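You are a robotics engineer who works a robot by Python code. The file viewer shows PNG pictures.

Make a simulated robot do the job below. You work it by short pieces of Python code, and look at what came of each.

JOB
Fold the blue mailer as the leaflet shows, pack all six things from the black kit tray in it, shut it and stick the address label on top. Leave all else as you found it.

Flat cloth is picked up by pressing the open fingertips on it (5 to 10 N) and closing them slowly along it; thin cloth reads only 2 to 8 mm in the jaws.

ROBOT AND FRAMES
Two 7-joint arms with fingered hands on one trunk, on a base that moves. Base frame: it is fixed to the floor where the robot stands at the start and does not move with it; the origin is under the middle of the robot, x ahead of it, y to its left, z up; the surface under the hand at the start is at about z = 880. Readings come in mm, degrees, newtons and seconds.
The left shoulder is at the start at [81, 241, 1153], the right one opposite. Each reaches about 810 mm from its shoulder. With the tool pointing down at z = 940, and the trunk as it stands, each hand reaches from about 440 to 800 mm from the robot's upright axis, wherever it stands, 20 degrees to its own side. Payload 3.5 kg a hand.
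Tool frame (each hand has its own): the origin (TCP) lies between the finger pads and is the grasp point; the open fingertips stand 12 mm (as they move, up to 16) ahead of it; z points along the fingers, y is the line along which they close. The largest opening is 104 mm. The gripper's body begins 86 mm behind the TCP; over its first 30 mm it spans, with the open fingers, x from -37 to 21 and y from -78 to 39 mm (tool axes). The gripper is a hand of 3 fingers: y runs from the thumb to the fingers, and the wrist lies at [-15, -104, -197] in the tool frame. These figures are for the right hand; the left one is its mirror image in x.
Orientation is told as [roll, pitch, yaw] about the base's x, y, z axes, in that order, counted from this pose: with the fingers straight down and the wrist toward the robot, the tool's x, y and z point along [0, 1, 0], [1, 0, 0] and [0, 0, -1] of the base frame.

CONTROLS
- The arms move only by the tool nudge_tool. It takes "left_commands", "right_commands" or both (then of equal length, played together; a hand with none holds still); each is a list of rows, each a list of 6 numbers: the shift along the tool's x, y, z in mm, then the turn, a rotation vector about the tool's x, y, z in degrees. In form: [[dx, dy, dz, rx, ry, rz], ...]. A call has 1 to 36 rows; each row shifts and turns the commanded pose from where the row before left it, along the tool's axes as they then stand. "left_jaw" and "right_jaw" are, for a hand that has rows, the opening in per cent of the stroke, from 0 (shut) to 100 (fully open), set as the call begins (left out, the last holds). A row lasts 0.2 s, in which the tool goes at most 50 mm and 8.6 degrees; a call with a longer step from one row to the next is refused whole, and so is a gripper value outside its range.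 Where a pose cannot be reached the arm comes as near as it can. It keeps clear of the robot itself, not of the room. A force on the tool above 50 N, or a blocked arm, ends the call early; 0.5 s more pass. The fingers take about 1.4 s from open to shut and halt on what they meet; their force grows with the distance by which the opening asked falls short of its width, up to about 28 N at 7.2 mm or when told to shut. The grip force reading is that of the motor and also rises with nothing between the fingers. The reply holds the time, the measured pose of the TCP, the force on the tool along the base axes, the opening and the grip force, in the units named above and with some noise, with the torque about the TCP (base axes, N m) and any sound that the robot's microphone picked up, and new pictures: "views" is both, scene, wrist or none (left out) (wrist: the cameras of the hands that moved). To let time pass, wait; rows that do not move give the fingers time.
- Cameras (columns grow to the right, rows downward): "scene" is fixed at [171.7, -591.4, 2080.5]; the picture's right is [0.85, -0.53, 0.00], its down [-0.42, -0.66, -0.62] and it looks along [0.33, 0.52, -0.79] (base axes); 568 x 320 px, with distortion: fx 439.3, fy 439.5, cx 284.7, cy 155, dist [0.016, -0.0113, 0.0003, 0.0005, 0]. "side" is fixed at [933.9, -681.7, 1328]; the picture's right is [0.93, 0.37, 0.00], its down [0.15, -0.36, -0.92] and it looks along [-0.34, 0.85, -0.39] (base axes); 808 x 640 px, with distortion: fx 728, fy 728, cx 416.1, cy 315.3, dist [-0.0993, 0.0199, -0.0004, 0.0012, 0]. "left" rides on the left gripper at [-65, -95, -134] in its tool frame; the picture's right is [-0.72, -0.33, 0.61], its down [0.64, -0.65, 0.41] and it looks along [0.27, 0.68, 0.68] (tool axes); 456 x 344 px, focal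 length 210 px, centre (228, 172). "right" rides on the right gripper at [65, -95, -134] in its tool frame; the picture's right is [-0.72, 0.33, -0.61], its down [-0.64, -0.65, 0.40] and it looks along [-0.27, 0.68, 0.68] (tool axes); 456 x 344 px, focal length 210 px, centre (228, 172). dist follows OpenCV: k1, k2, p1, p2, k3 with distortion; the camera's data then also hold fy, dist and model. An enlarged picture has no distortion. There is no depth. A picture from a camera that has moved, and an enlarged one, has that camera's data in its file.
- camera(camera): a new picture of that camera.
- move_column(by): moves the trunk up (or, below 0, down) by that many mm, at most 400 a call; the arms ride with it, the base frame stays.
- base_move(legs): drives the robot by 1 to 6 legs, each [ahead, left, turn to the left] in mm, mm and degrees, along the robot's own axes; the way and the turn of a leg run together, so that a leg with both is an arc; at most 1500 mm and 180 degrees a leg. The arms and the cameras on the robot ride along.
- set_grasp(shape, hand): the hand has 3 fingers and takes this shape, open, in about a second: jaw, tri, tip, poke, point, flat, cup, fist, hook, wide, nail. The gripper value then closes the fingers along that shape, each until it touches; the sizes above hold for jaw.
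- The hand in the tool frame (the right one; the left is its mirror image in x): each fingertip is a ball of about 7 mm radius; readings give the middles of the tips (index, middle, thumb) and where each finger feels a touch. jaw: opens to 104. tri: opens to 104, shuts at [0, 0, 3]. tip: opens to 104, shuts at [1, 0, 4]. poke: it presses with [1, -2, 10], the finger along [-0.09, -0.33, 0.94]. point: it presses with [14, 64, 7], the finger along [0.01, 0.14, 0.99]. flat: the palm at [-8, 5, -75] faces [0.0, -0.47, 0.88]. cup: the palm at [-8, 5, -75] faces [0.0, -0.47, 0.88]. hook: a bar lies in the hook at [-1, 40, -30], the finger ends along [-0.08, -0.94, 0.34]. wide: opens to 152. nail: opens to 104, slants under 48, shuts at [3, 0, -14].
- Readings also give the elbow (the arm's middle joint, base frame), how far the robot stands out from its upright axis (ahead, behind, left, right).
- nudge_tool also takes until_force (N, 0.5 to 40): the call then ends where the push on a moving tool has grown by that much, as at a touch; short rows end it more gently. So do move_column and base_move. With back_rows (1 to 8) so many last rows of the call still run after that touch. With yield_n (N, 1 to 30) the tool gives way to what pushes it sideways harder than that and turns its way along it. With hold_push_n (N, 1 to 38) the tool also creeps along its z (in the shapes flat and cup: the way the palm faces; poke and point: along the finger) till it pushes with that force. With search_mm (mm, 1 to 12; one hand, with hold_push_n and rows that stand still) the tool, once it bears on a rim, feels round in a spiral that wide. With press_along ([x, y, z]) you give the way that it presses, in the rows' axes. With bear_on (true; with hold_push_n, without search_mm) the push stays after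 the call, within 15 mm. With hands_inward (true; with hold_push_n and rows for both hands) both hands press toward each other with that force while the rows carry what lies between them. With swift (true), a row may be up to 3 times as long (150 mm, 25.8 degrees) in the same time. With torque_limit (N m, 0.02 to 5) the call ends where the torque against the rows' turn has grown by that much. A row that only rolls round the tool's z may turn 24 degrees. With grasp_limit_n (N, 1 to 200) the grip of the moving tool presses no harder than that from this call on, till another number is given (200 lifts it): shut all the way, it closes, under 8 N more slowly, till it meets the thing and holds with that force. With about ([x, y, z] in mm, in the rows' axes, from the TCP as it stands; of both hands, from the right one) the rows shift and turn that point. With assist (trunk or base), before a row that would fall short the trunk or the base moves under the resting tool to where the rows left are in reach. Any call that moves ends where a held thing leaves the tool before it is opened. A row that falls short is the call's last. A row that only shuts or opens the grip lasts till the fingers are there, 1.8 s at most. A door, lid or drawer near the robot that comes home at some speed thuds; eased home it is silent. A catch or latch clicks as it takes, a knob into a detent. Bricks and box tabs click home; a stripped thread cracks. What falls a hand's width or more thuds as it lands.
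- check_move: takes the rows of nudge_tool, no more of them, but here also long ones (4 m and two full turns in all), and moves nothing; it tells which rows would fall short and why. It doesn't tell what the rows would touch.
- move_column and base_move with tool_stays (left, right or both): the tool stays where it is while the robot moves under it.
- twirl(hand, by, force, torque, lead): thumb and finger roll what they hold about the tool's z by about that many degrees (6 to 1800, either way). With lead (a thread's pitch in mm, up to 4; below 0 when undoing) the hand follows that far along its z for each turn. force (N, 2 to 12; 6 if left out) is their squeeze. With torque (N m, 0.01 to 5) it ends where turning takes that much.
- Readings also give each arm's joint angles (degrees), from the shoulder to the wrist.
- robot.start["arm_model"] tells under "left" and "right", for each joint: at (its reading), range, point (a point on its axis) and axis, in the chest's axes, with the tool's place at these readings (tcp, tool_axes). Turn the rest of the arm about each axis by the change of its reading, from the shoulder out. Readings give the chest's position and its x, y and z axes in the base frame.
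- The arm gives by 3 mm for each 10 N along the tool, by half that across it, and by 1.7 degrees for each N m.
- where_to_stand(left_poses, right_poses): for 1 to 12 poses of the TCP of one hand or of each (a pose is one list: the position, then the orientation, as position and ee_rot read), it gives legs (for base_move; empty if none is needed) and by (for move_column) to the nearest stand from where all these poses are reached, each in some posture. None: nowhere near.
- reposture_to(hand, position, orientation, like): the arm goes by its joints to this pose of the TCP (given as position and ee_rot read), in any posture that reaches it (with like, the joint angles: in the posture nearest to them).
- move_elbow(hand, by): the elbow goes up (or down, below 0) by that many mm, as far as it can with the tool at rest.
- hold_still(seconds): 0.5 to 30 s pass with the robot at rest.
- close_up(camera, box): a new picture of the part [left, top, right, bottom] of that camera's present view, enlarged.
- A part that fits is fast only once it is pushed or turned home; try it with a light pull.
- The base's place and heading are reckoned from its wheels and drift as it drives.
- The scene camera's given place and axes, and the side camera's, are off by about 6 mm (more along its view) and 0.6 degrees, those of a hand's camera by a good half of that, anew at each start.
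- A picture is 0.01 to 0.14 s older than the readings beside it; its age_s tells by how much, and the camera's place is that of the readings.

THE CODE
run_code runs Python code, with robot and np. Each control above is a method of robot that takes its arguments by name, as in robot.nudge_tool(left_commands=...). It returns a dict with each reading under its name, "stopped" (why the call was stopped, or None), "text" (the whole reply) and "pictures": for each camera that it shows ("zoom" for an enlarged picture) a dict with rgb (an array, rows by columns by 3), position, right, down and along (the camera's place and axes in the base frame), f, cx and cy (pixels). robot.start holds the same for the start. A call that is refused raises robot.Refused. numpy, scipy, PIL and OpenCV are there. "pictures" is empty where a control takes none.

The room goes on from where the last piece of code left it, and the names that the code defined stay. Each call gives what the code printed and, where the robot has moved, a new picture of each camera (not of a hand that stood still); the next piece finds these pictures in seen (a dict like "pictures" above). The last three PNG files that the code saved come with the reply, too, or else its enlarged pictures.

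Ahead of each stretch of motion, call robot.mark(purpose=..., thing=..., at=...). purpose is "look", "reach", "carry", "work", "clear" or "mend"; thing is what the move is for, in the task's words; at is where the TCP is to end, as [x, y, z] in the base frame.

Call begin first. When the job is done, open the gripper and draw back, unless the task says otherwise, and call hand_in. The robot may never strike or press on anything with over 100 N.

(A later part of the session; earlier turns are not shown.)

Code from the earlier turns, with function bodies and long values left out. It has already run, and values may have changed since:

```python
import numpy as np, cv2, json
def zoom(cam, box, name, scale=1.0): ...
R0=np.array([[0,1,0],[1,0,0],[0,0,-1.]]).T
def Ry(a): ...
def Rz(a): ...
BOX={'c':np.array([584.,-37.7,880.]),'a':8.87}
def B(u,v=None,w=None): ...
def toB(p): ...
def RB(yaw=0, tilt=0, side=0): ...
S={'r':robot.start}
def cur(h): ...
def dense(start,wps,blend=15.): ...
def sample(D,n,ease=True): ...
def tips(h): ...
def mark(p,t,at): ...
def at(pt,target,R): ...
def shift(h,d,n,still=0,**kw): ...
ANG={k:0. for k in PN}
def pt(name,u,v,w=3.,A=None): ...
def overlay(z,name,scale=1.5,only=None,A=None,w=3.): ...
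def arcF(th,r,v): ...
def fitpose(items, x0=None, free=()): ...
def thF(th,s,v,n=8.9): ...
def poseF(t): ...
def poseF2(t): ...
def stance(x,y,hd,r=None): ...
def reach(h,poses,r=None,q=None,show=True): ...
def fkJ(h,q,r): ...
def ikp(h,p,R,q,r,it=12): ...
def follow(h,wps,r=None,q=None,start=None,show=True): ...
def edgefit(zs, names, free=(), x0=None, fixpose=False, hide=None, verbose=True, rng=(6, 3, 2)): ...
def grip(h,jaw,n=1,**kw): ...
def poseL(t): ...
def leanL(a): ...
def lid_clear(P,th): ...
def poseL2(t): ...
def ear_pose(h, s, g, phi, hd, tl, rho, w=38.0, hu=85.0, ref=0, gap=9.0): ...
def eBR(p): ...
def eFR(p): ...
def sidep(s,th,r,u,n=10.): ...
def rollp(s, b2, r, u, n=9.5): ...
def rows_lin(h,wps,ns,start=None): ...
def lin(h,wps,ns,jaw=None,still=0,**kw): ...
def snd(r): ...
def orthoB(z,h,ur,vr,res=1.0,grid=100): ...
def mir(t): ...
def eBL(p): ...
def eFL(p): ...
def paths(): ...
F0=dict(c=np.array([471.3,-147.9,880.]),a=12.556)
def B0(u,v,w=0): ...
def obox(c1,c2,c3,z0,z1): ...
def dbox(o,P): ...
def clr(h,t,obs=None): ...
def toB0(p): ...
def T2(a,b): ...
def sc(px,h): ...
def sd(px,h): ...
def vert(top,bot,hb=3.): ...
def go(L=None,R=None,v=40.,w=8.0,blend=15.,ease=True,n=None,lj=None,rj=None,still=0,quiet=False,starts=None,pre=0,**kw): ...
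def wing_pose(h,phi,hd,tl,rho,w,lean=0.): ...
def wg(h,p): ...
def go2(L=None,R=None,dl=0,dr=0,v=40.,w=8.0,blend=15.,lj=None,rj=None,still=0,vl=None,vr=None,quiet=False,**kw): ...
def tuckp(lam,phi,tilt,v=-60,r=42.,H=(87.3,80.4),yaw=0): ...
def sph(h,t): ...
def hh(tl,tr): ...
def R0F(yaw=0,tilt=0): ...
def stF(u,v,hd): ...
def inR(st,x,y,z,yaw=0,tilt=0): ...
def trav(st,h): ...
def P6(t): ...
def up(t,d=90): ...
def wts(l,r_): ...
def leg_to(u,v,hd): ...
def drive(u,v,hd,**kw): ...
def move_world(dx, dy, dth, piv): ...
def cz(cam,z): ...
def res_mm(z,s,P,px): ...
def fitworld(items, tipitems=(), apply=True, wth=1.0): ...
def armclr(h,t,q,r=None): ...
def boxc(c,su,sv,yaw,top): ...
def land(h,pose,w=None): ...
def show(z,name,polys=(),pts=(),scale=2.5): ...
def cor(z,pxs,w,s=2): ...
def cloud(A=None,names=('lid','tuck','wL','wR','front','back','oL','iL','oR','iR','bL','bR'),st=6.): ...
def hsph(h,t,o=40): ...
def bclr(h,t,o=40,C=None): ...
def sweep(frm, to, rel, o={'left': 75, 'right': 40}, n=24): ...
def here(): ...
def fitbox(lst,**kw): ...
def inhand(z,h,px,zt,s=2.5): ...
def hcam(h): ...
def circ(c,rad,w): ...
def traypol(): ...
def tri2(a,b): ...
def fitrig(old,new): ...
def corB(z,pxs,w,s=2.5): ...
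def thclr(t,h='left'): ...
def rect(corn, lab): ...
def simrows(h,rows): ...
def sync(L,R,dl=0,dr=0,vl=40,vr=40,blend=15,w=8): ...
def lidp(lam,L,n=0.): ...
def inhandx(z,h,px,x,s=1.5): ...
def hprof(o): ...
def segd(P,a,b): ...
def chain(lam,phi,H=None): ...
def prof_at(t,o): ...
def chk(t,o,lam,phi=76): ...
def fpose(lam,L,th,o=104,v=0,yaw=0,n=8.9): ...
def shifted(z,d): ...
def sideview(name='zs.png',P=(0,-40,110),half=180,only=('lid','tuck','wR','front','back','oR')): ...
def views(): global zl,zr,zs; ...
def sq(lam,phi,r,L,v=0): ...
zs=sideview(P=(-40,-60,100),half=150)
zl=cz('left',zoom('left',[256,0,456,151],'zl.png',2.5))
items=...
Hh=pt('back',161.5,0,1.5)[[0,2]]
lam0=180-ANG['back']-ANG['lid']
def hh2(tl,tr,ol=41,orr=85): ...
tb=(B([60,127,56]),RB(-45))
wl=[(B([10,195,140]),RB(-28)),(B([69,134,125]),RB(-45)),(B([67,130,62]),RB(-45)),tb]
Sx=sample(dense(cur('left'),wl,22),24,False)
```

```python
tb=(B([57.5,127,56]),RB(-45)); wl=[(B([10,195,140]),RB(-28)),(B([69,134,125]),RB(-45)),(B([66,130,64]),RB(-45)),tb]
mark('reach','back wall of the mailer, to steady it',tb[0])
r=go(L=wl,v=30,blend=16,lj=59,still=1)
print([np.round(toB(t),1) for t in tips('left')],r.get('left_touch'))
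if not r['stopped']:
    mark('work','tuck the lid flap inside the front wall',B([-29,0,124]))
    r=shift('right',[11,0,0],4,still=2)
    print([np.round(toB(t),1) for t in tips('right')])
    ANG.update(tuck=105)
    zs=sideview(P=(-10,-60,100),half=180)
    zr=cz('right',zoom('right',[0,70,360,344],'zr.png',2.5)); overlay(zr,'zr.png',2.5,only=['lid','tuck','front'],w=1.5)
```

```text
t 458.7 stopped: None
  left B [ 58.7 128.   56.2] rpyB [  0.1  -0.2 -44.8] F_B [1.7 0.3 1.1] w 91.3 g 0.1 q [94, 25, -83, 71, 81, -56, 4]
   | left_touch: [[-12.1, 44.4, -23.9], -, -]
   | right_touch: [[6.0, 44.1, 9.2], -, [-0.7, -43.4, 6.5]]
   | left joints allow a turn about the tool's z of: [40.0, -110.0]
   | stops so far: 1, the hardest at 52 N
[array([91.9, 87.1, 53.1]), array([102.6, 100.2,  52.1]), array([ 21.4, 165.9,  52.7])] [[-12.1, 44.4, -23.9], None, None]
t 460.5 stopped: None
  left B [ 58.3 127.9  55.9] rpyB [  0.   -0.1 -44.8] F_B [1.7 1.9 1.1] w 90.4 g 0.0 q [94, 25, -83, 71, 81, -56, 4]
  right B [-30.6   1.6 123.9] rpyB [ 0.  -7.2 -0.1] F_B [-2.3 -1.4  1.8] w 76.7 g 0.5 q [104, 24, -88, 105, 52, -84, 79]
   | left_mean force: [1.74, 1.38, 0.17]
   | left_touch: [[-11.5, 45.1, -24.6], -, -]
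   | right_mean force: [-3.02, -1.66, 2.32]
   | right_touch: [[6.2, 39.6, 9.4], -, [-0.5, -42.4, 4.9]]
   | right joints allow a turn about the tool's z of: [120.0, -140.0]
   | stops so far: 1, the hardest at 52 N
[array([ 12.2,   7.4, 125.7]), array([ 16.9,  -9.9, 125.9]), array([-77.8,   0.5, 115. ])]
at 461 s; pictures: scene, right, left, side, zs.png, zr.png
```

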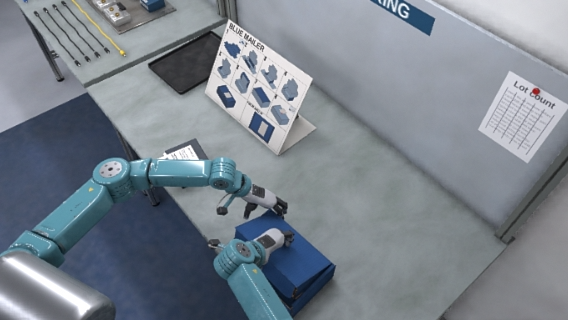

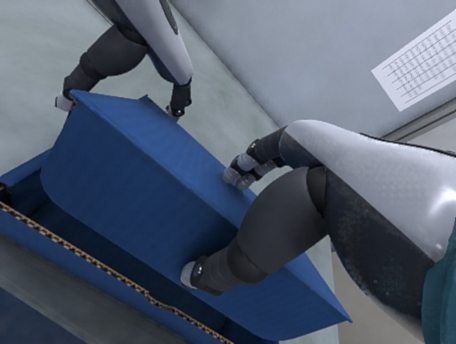

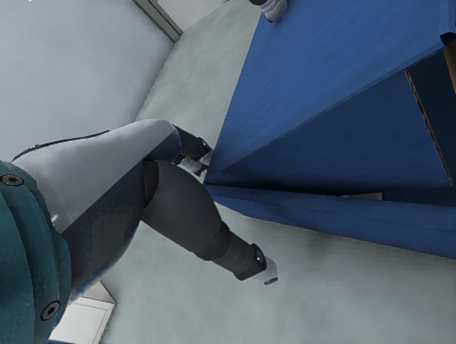

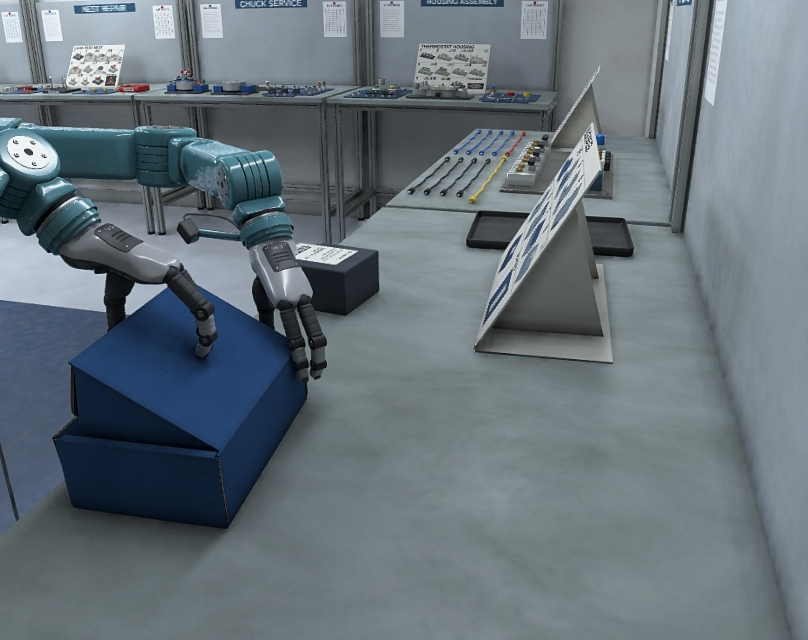

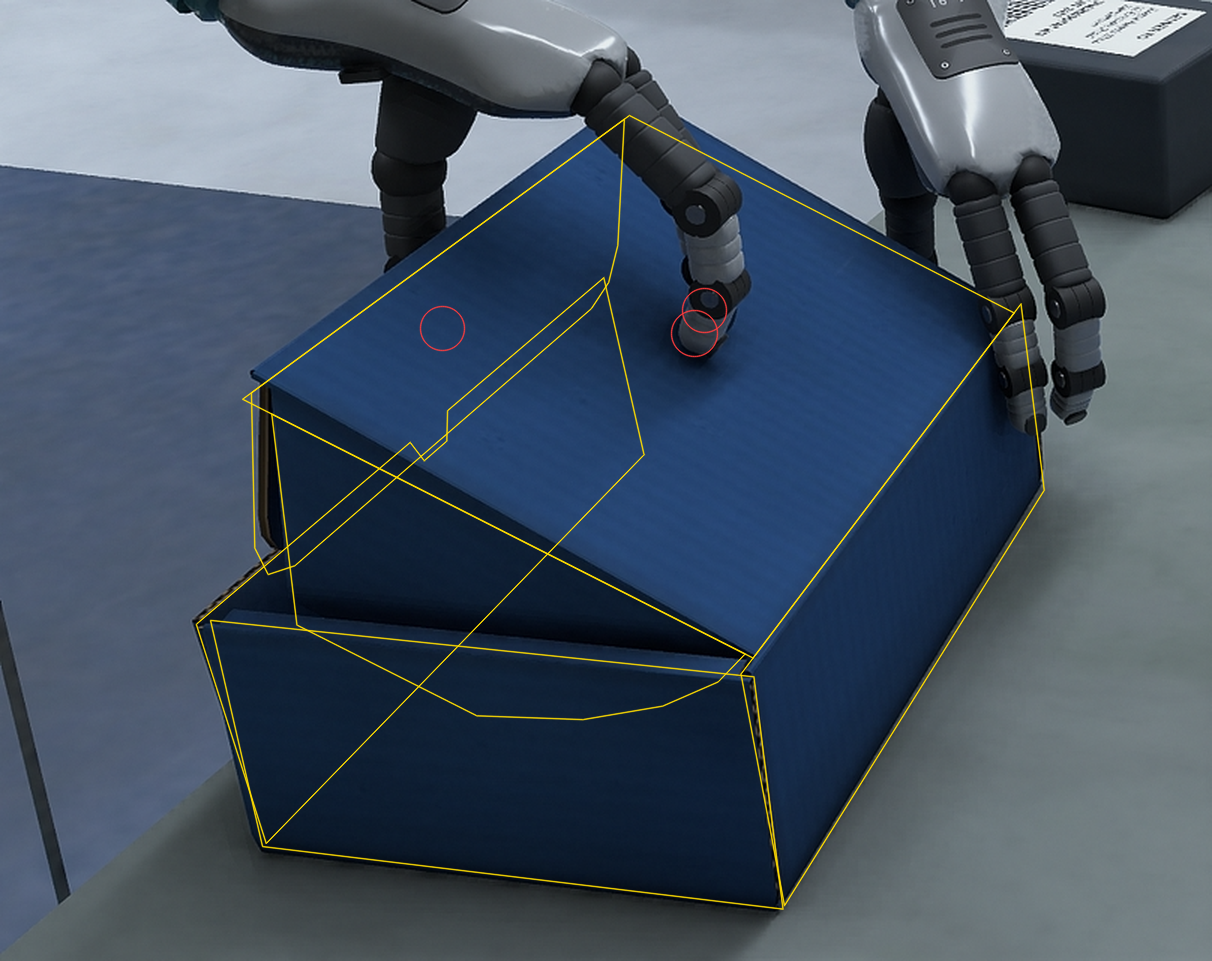

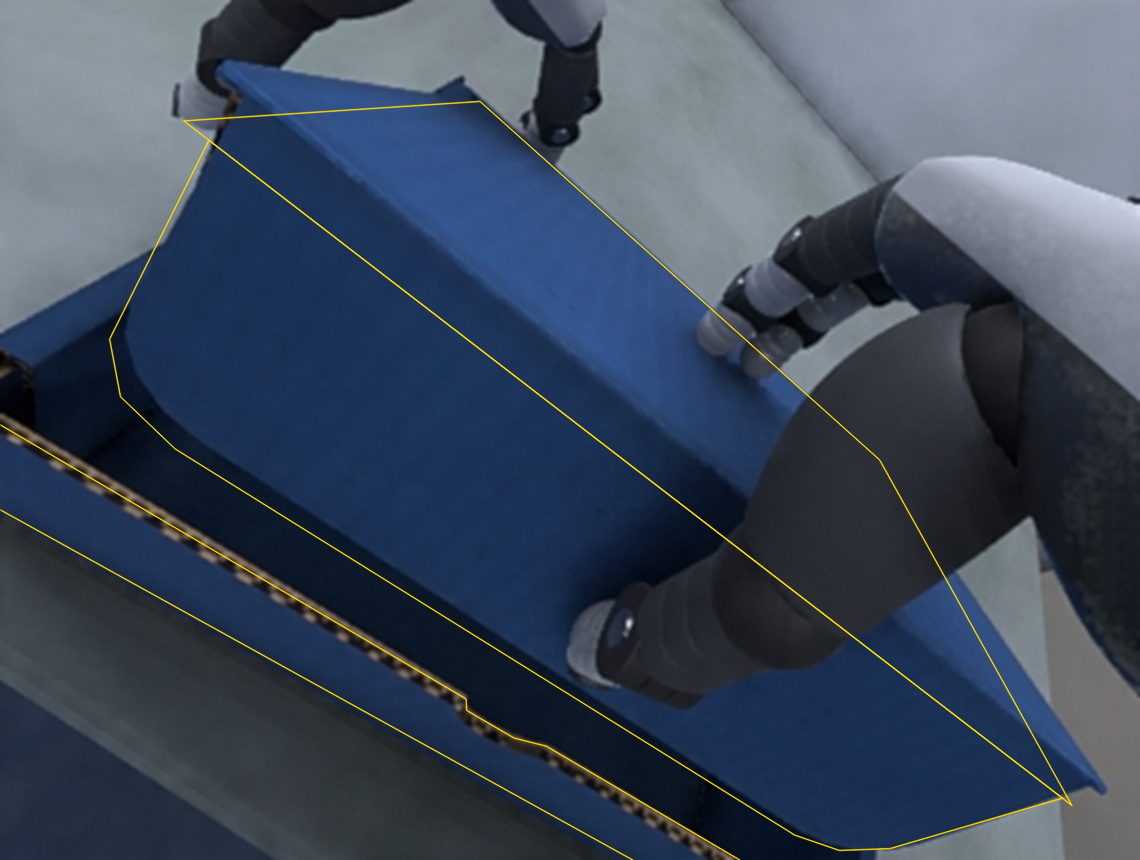

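```python
def abouth(t,d):
    Rw=Rz(BOX['a'])@Ry(-d)@Rz(-BOX['a']); c=B([Hh[0],0,Hh[1]]); return (c+Rw@(t[0]-c),Rw@t[1])
t0=cur('right'); wr=[abouth(t0,d) for d in(3.3,6.6,10)]
print([np.round(toB(t[0]),1) for t in wr],[np.round(toB(t[0]+t[1]@np.array(S['r']['right_fingertips'][2])),1) for t in wr]); follow('right',wr)
mark('work','tuck the lid flap inside the front wall',wr[-1][0])
r=go(R=wr,v=4,w=2,blend=2,still=2)
print([np.round(toB(t),1) for t in tips('right')])
ANG.update(tuck=107,lid=180-18.5-ANG['back'])
zs=sideview(P=(-10,-60,100),half=180)
zr=cz('right',zoom('right',[0,70,360,344],'zr.png',2.5)); overlay(zr,'zr.png',2.5,only=['lid','tuck','front'],w=1.5)
```

```text
[array([-32.9,   1.6, 117.6]), array([-34.9,   1.6, 111.1]), array([-36.5,   1.6, 104.4])] [array([-79.6,   0.5, 106. ]), array([-80.8,   0.5,  96.8]), array([-81.5,   0.5,  87.4])]
   right [104, 25, -90, 108, 47, -84, 83] err 0.0 margin 31 elbowB [-244. -283.  287.]
   right [103, 25, -91, 111, 42, -84, 87] err 0.0 margin 31 elbowB [-245. -286.  282.]
   right [102, 25, -93, 114, 36, -85, 90] err 0.0 margin 30 elbowB [-246. -288.  276.]
t 462.1 stopped: stopped in row 6 (right hand): the held thing left the tool; the commanded pose is now the measured one
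  right B [-34.7   2.2 111. ] rpyB [  0.2 -13.3   0.1] F_B [-1.4 -0.2  0.7] w 81.5 g 0.0 q [102, 26, -90, 111, 42, -84, 85]
   | left_touch: [[-11.3, 44.9, -24.4], -, -]
   | right_touch: [-, -, [-1.0, -45.1, 4.8]]
   | right joints allow a turn about the tool's z of: [120.0, -210.0]
   | stops so far: 1, the hardest at 52 N
   | stopped in row 6 (right hand): the held thing left the tool; the commanded pose is now the measured one
[array([ 12.9,   8.1, 117.8]), array([ 12.3,  -9.2, 118. ]), array([-83.4,   1.3,  97.5])]
at 462 s; pictures: scene, right, side, zs.png, zr.png
```

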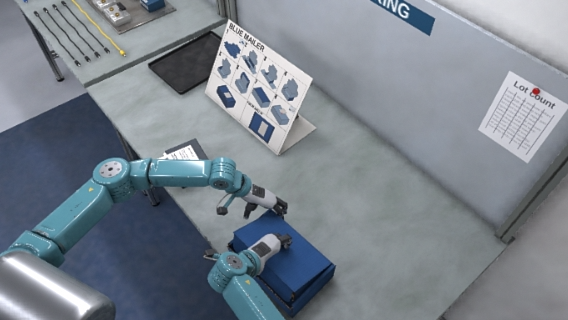

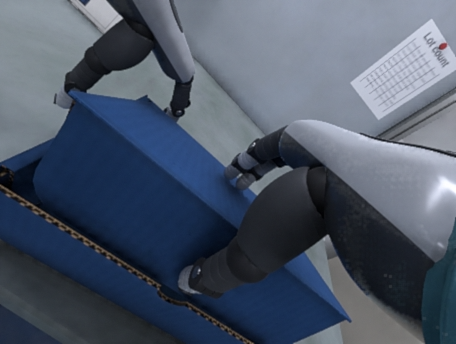

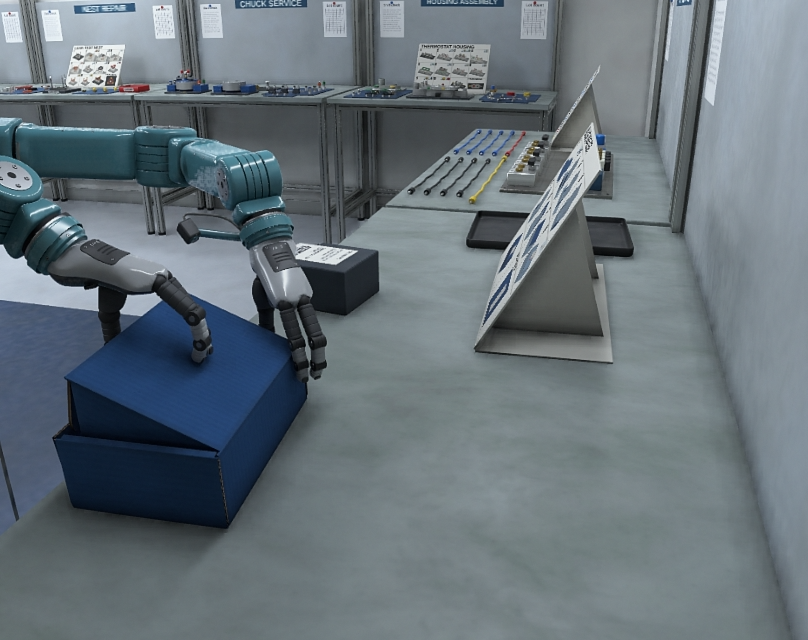

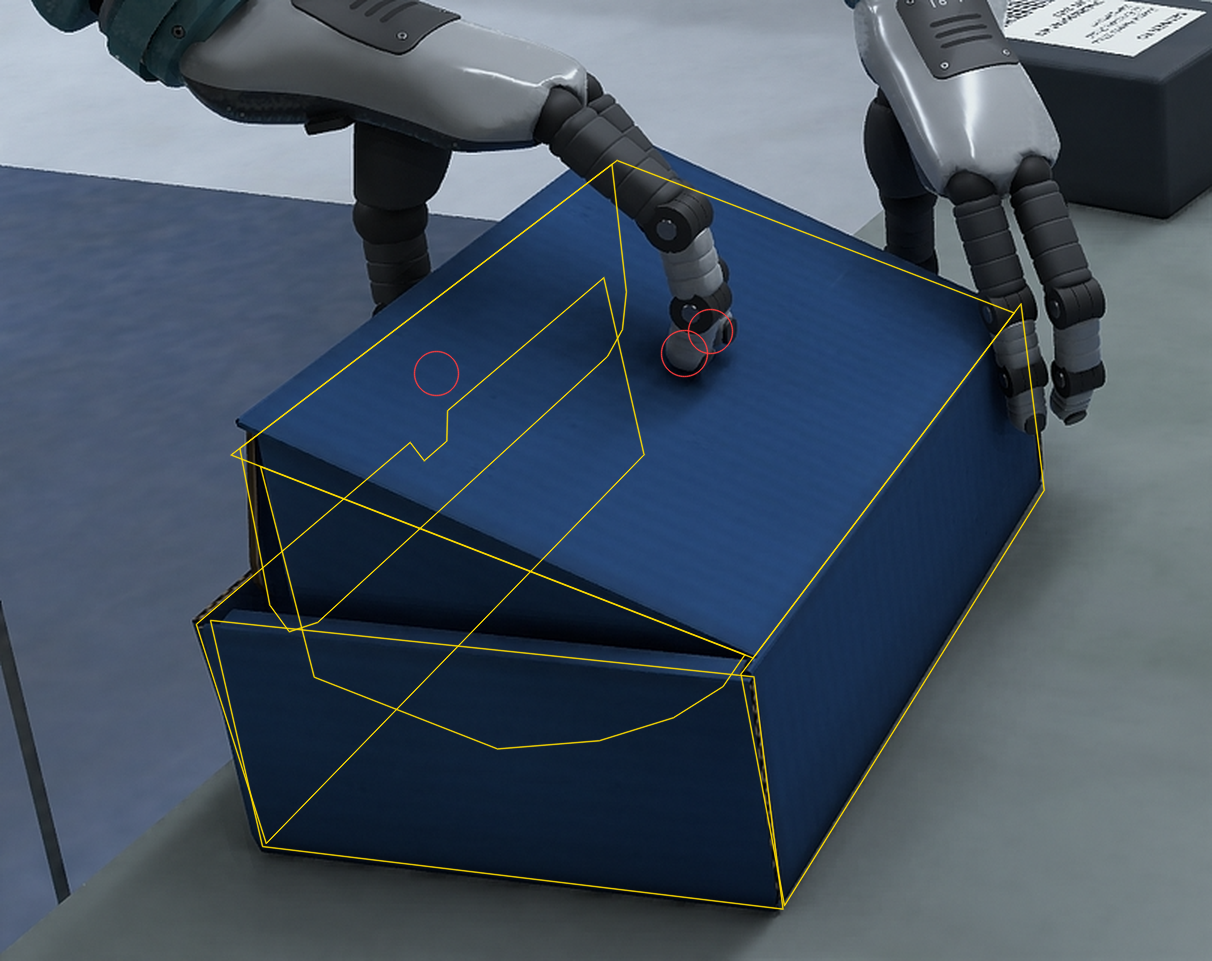

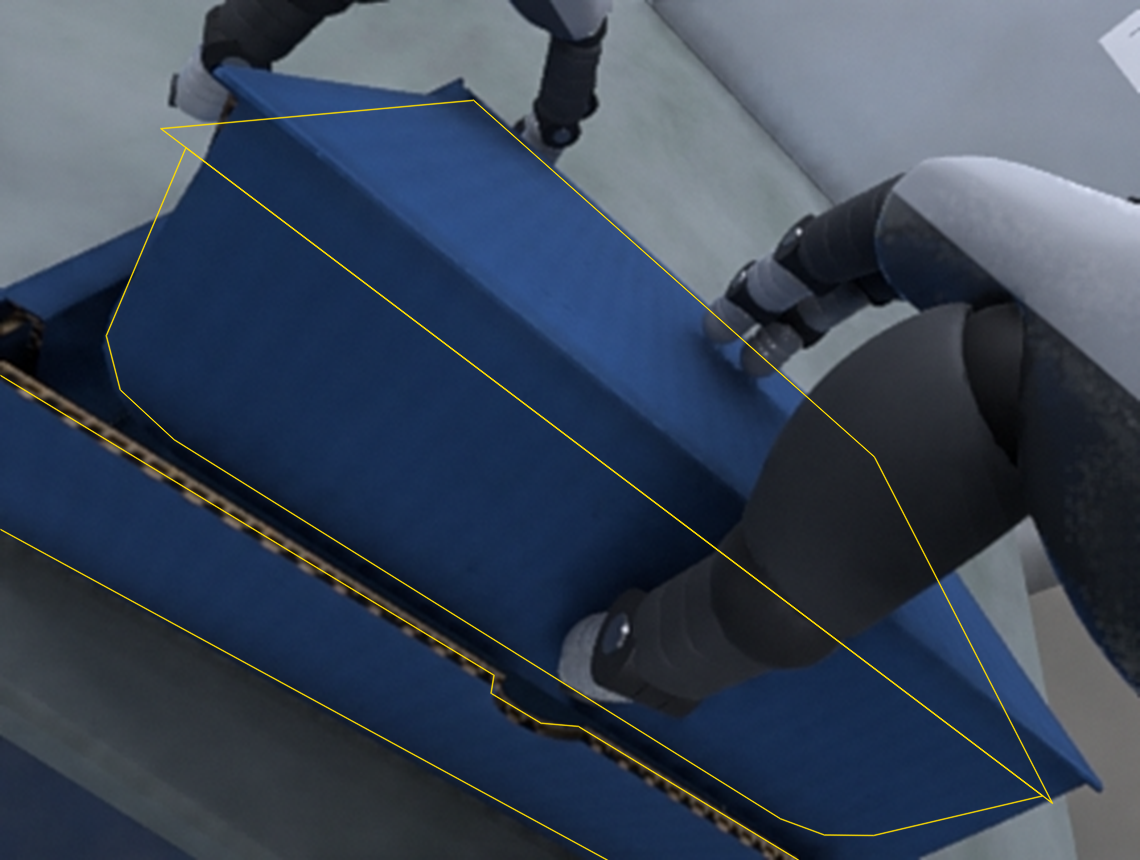

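```python
t0=cur('right'); t1=abouth(t0,4.0); t1=(t1[0],t0[1])
th=np.array(S['r']['right_fingertips'][2]); t1=(abouth(t0,4.0)[0]+abouth(t0,4.0)[1]@th-t0[1]@th,t0[1])   # thumb follows the arc; the fingers sink as far and press the lid
t1=at(th,t1[0]+t1[1]@th,Rz(BOX['a'])@Ry(-3.0)@Rz(-BOX['a'])@t0[1])
print(np.round(toB(t1[0]),1),[np.round(toB(t1[0]+t1[1]@np.array(x)),1) for x in S['r']['right_fingertips']])
r=go(R=[t1],v=4,w=2,still=2)
print([np.round(toB(t),1) for t in tips('right')])
ANG.update(tuck=104,lid=180-18-ANG['back'])
zs=sideview(P=(-10,-60,100),half=180)
```

```text
[-36.3   2.2 102.2] [array([ 10.9,   8.1, 111.5]), array([ 10.3,  -9.2, 111.6]), array([-84.3,   1.3,  86.2])]
t 463.5 stopped: None
  right B [-36.1   1.7 102.9] rpyB [  0.  -16.1   0.3] F_B [-3.2 -1.8  2.2] w 83.1 g 0.2 q [101, 26, -92, 113, 37, -84, 88]
   | left_mean force: [1.82, 0.76, 0.26]
   | left_touch: [[-12.5, 44.4, -24.2], -, -]
   | right_mean force: [-2.79, -1.33, 1.34]
   | right_touch: [-, -, [-0.7, -43.1, 4.9]]
   | right joints allow a turn about the tool's z of: [110.0, -220.0]
   | stops so far: 1, the hardest at 52 N
[array([ 11.1,   7.8, 112. ]), array([ 10.6,  -9.5, 112.2]), array([-82.3,   1.6,  86.6])]
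at 463 s; pictures: scene, right, side, zs.png
```

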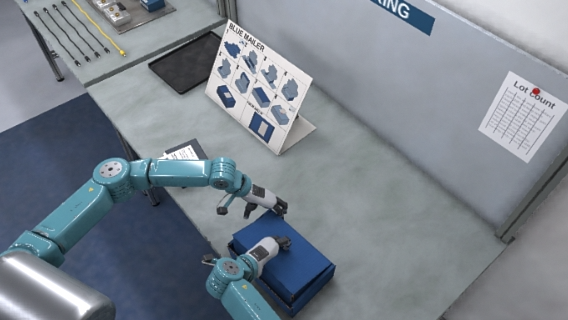

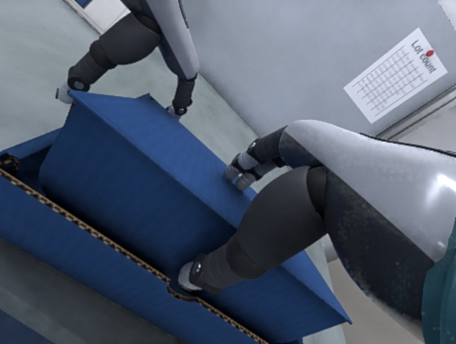

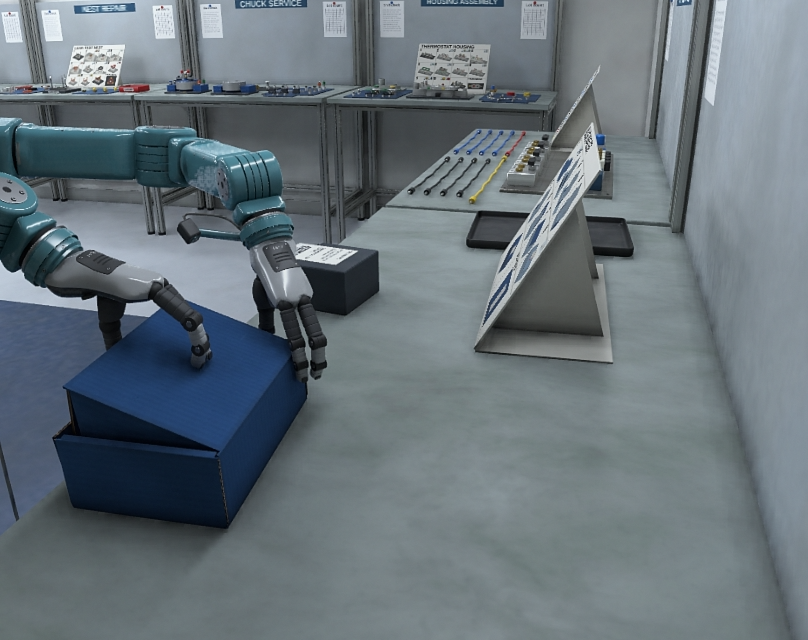

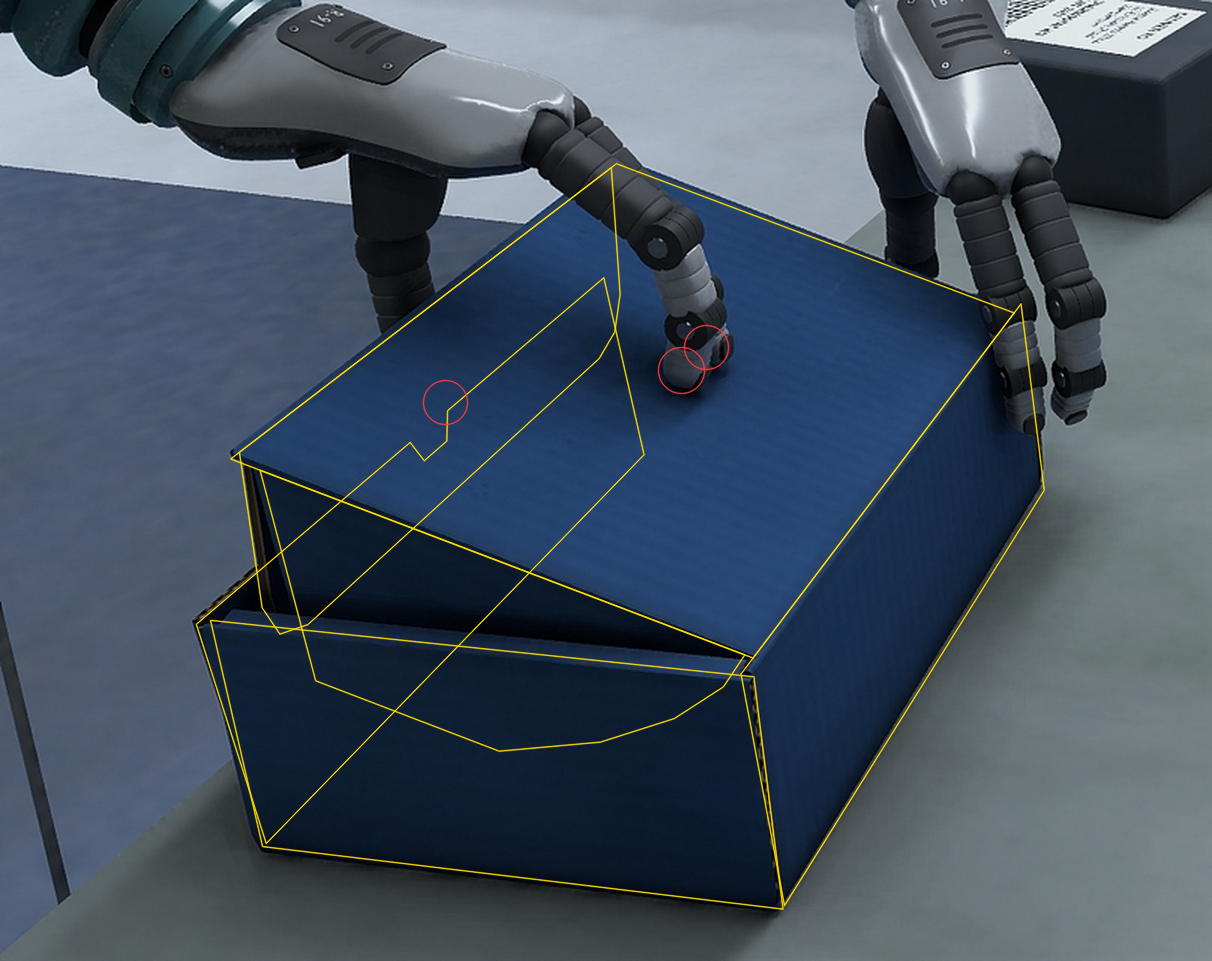

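```python
o=95.
def fp(u,w,tilt): 
    R=RB(0.3,tilt); return (B([u,1.7,w])-R@np.array([0,o/2+7.4,4.5]),R)
mark('work','press the lid shut',fp(8,87,-5)[0])
r=lin('right',[fp(10,105,10),fp(9.5,100,5)],[2,2],jaw=o/1.04)
print([np.round(toB(t),1) for t in tips('right')])
if not r['stopped']:
    r=go(R=[fp(8,85.5,-4)],v=4,w=2.5,ease=False,until_force=11,starts={'right':fp(9.5,100,5)})
    print([np.round(toB(t),1) for t in tips('right')])
ANG.update(tuck=88,lid=180-0-ANG['back'])
zs=sideview(P=(-10,-60,80),half=180)
```

```text
t 464.7 stopped: None
  right B [-44.9   1.9 102.1] rpyB [ 0.2 -5.7  0.1] F_B [1.1 0.2 3.6] w 95.0 g 0.1 q [102, 25, -88, 108, 50, -84, 81]
   | left_touch: [[-11.9, 43.7, -24.3], -, -]
   | right_touch: [[6.5, 53.2, 10.7], [-9.8, 58.8, 10.3], -]
   | right joints allow a turn about the tool's z of: [130.0, -150.0]
   | stops so far: 1, the hardest at 52 N
[array([ 10.6,   7.5, 103.6]), array([ 12.7,  -8.6, 103.8]), array([-99.6,   2.2,  93.9])]
t 466.0 stopped: None
  right B [-45.7   1.2  94.6] rpyB [0.1 3.5 0.3] F_B [1.5 0.7 2.1] w 93.8 g 0.1 q [102, 23, -87, 100, 60, -84, 75]
   | left_touch: [[-13.1, 43.2, -24.5], -, -]
   | right_touch: [-, [-8.9, 56.0, 12.6], -]
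   | right joints allow a turn about the tool's z of: [110.0, -130.0]
   | stops so far: 1, the hardest at 52 N
[array([ 4.8,  7.1, 86.7]), array([ 8. , -8.9, 87.5]), array([-101.3,    1. ,   95.9])]
at 466 s; pictures: scene, right, side, zs.png
```

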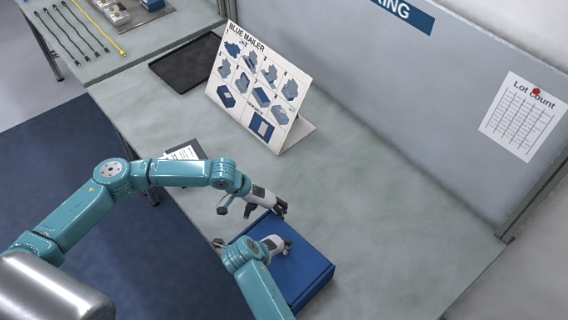

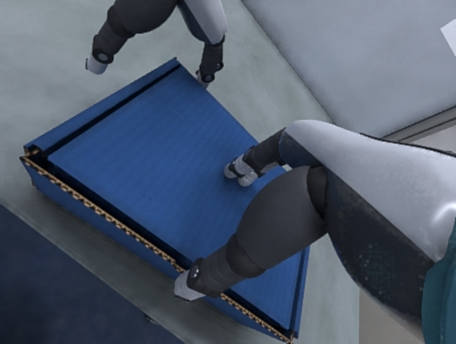

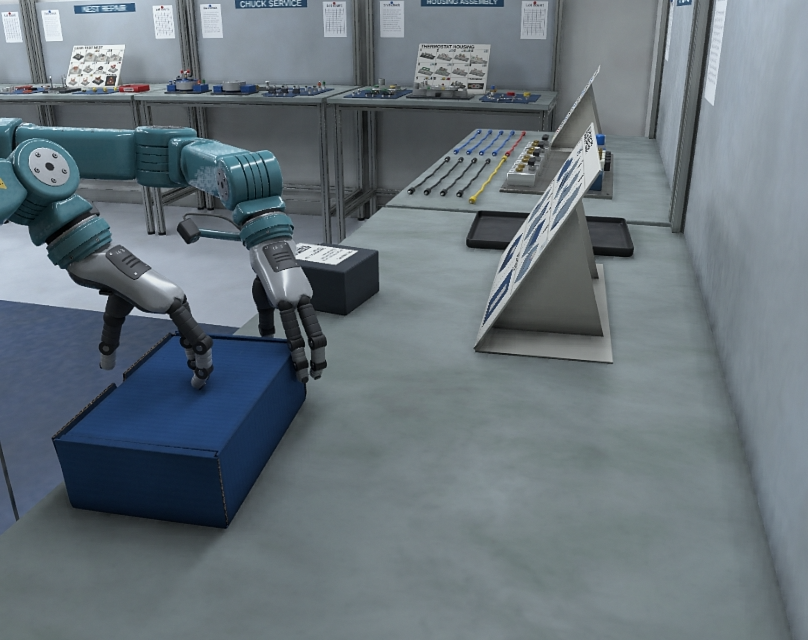

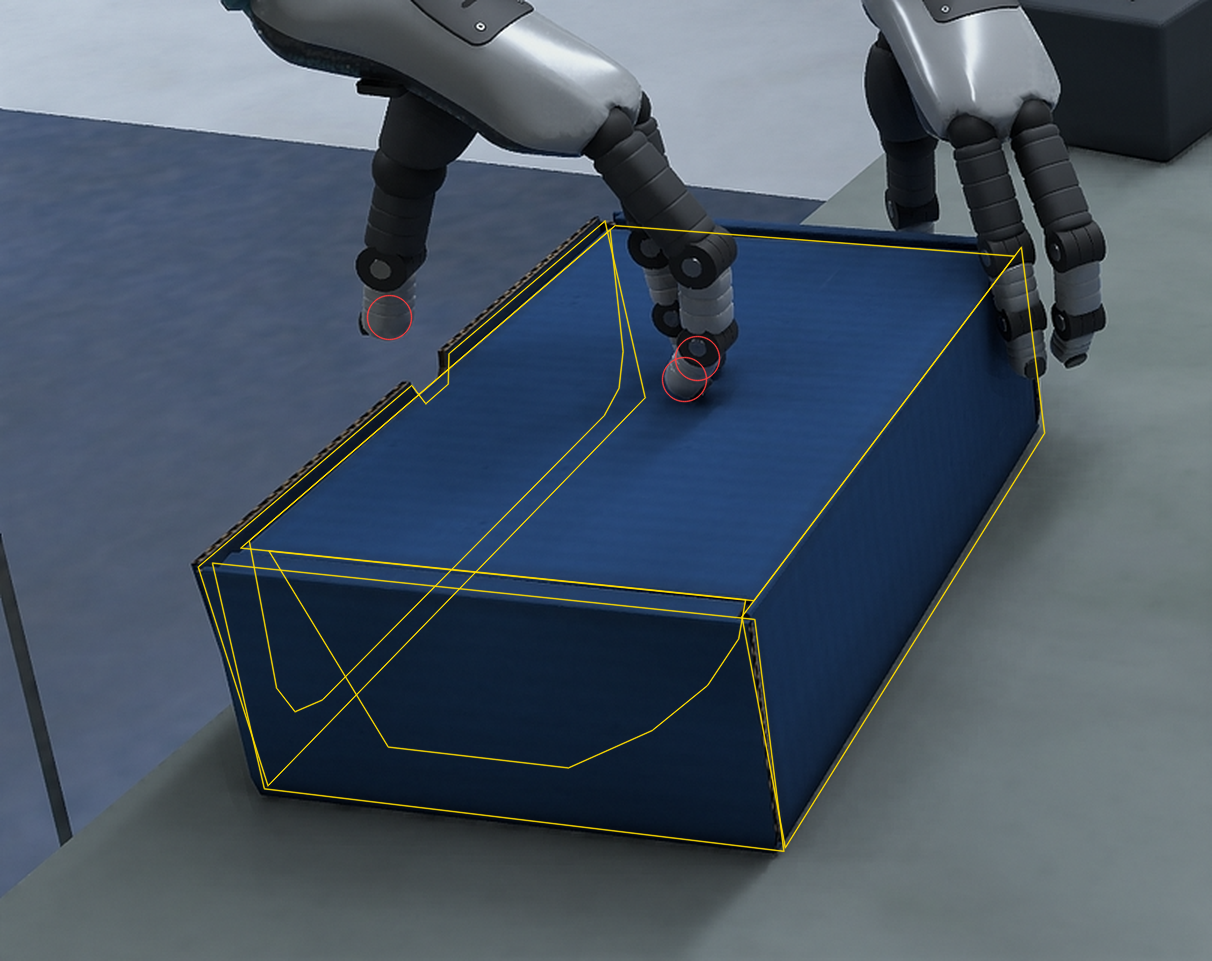

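```python
mark('clear','lid of the mailer',B([-46,1,110]))
r=shift('right',[0,0,15],4,still=3)
print([np.round(toB(t),1) for t in tips('right')])
zs=sideview(P=(-10,-60,80),half=180)
zr=cz('right',zoom('right',[0,40,400,344],'zr.png',2.5))
```

```text
t 467.5 stopped: None
  left B [ 58.5 128.1  55.8] rpyB [  0.    0.2 -44.8] F_B [ 1.  -0.6  0.1] w 91.1 g 0.0 q [94, 25, -83, 71, 81, -56, 4]
  right B [-46.   -0.4 110.2] rpyB [0.1 3.7 0.3] F_B [0.1 0.6 0.1] w 94.4 g 0.0 q [104, 23, -86, 100, 62, -85, 74]
   | left_mean force: [0.54, 0.09, -0.17]
   | left_touch: [[-13.4, 43.5, -23.5], -, -]
   | right_mean force: [0.05, 0.05, 0.3]
   | right joints allow a turn about the tool's z of: [100.0, -130.0]
   | stops so far: 1, the hardest at 52 N
[array([  4.4,   5.5, 102.1]), array([  7.6, -10.5, 102.9]), array([-101.7,   -0.6,  111.7])]
at 468 s; pictures: scene, right, side, zs.png, zr.png
```

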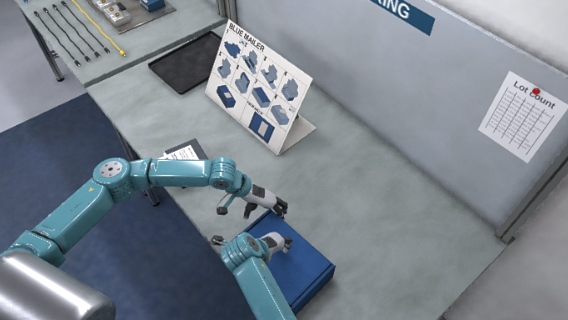

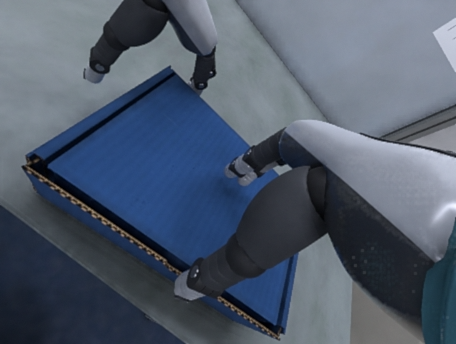

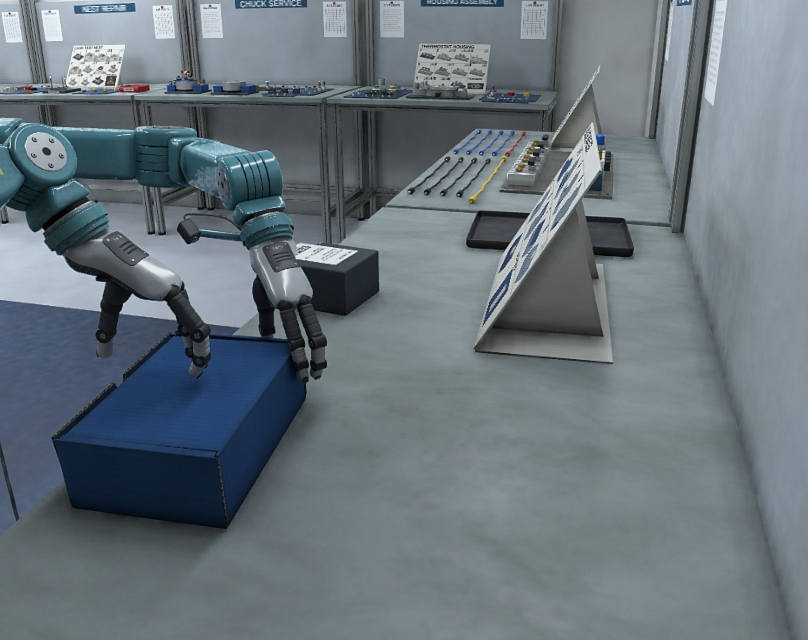

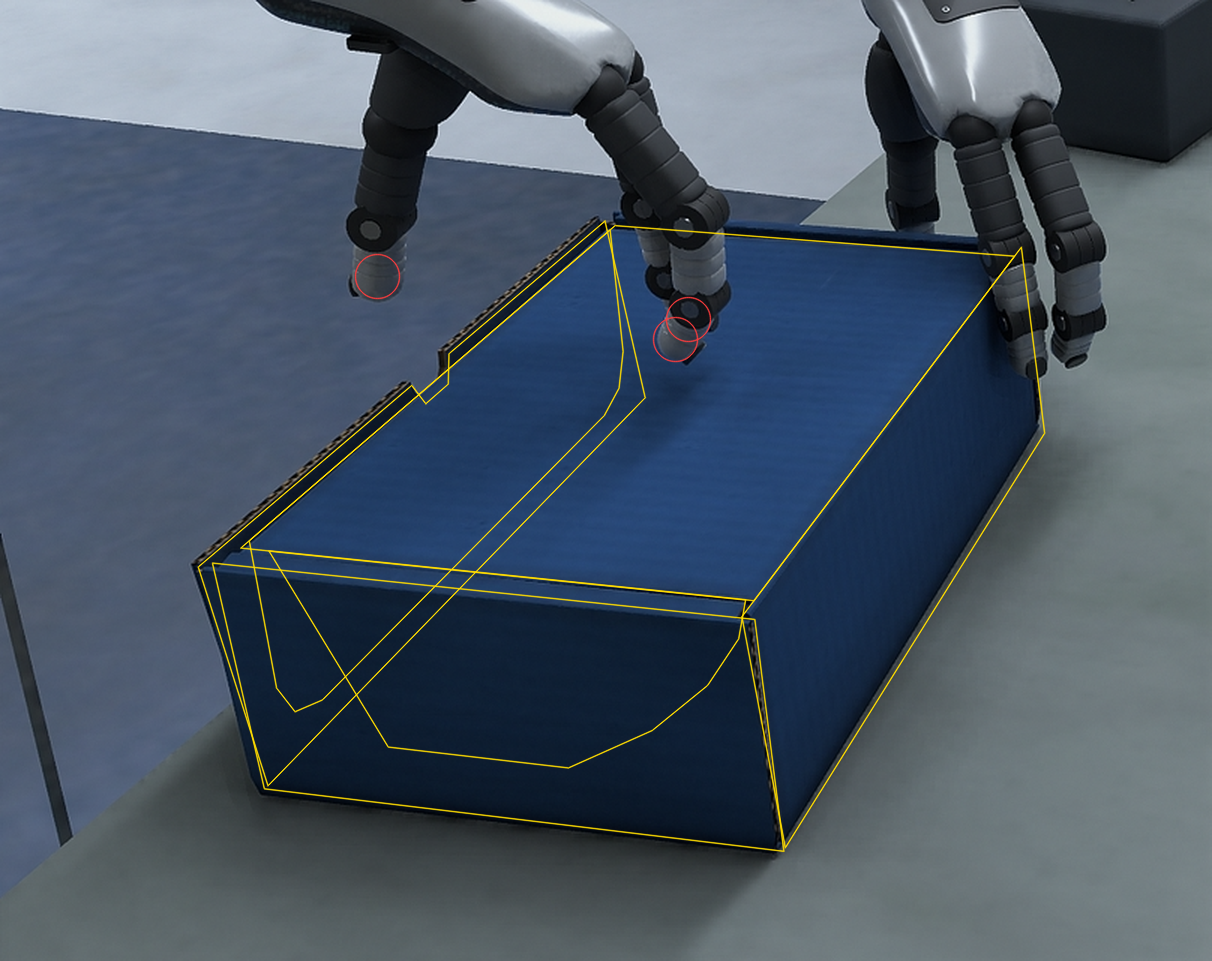

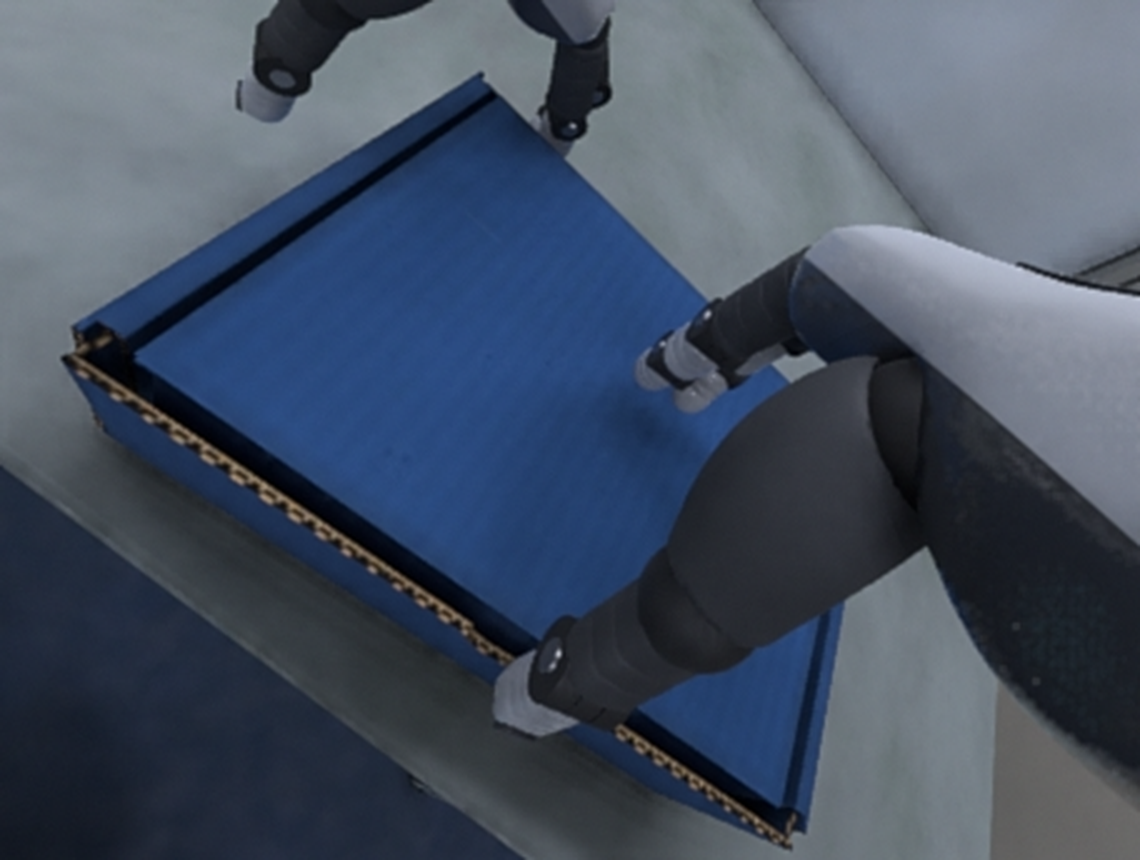

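```python
th=np.array([0,-54.6,3.5])
def tp(u,w,tilt): return at(th,B([u,0,w]),RB(0,tilt))
wr=[tp(-104,88,8),tp(-101.5,60,19)]
follow('right',wr); print([np.round(toB(t[0]+t[1]@np.array([6,54,4.5])),1) for t in wr])
mark('work','press the front wall square',tp(-91,60,19)[0])
r=go(R=wr,v=12,w=5,blend=8)
r=shift('right',[12,0,0],5,until_force=8,still=2)
print([np.round(toB(t),1) for t in tips('right')])
zs=sideview(P=(-10,-60,80),half=180)
zr=cz('right',zoom('right',[0,40,400,344],'zr.png',2.5))
```

```text
right [103, 25, -90, 111, 48, -85, 85] err 0.0 margin 30 elbowB [-246. -288.  280.]
   right [100, 26, -96, 118, 31, -86, 94] err 0.0 margin 26 elbowB [-247. -291.  263.]
[array([  3.7,   6. , 102.1]), array([ 1.5,  6. , 94.4])]
t 469.1 stopped: None
  right B [-52.4   0.7  80. ] rpyB [  0.1 -18.9  -0. ] F_B [ 0.7 -0.   0.3] w 94.4 g 0.2 q [99, 26, -96, 118, 30, -86, 94]
   | right joints allow a turn about the tool's z of: [90.0, -70.0]
   | stops so far: 1, the hardest at 52 N
t 471.0 stopped: None
  left B [ 58.5 128.1  55.8] rpyB [  0.    0.2 -44.8] F_B [1.3 0.7 0. ] w 90.7 g 0.1 q [95, 25, -83, 71, 81, -56, 4]
  right B [-39.5   1.7  79.4] rpyB [  0.3 -18.7  -0. ] F_B [-2.8 -0.7 -0.1] w 96.7 g 0.1 q [99, 26, -95, 115, 30, -84, 92]
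   | left_mean force: [0.82, 0.7, -0.23]
   | left_touch: [[-11.8, 44.3, -23.3], -, -]
   | right_mean force: [-1.91, -0.71, 0.42]
   | right_touch: [-, -, [0.6, -48.3, 0.4]]
   | right joints allow a turn about the tool's z of: [100.0, -60.0]
   | stops so far: 1, the hardest at 52 N
[array([10.3,  7.4, 91.2]), array([12.9, -8.6, 93.1]), array([-90.2,   1.6,  58.5])]
at 471 s; pictures: scene, right, side, zs.png, zr.png
```

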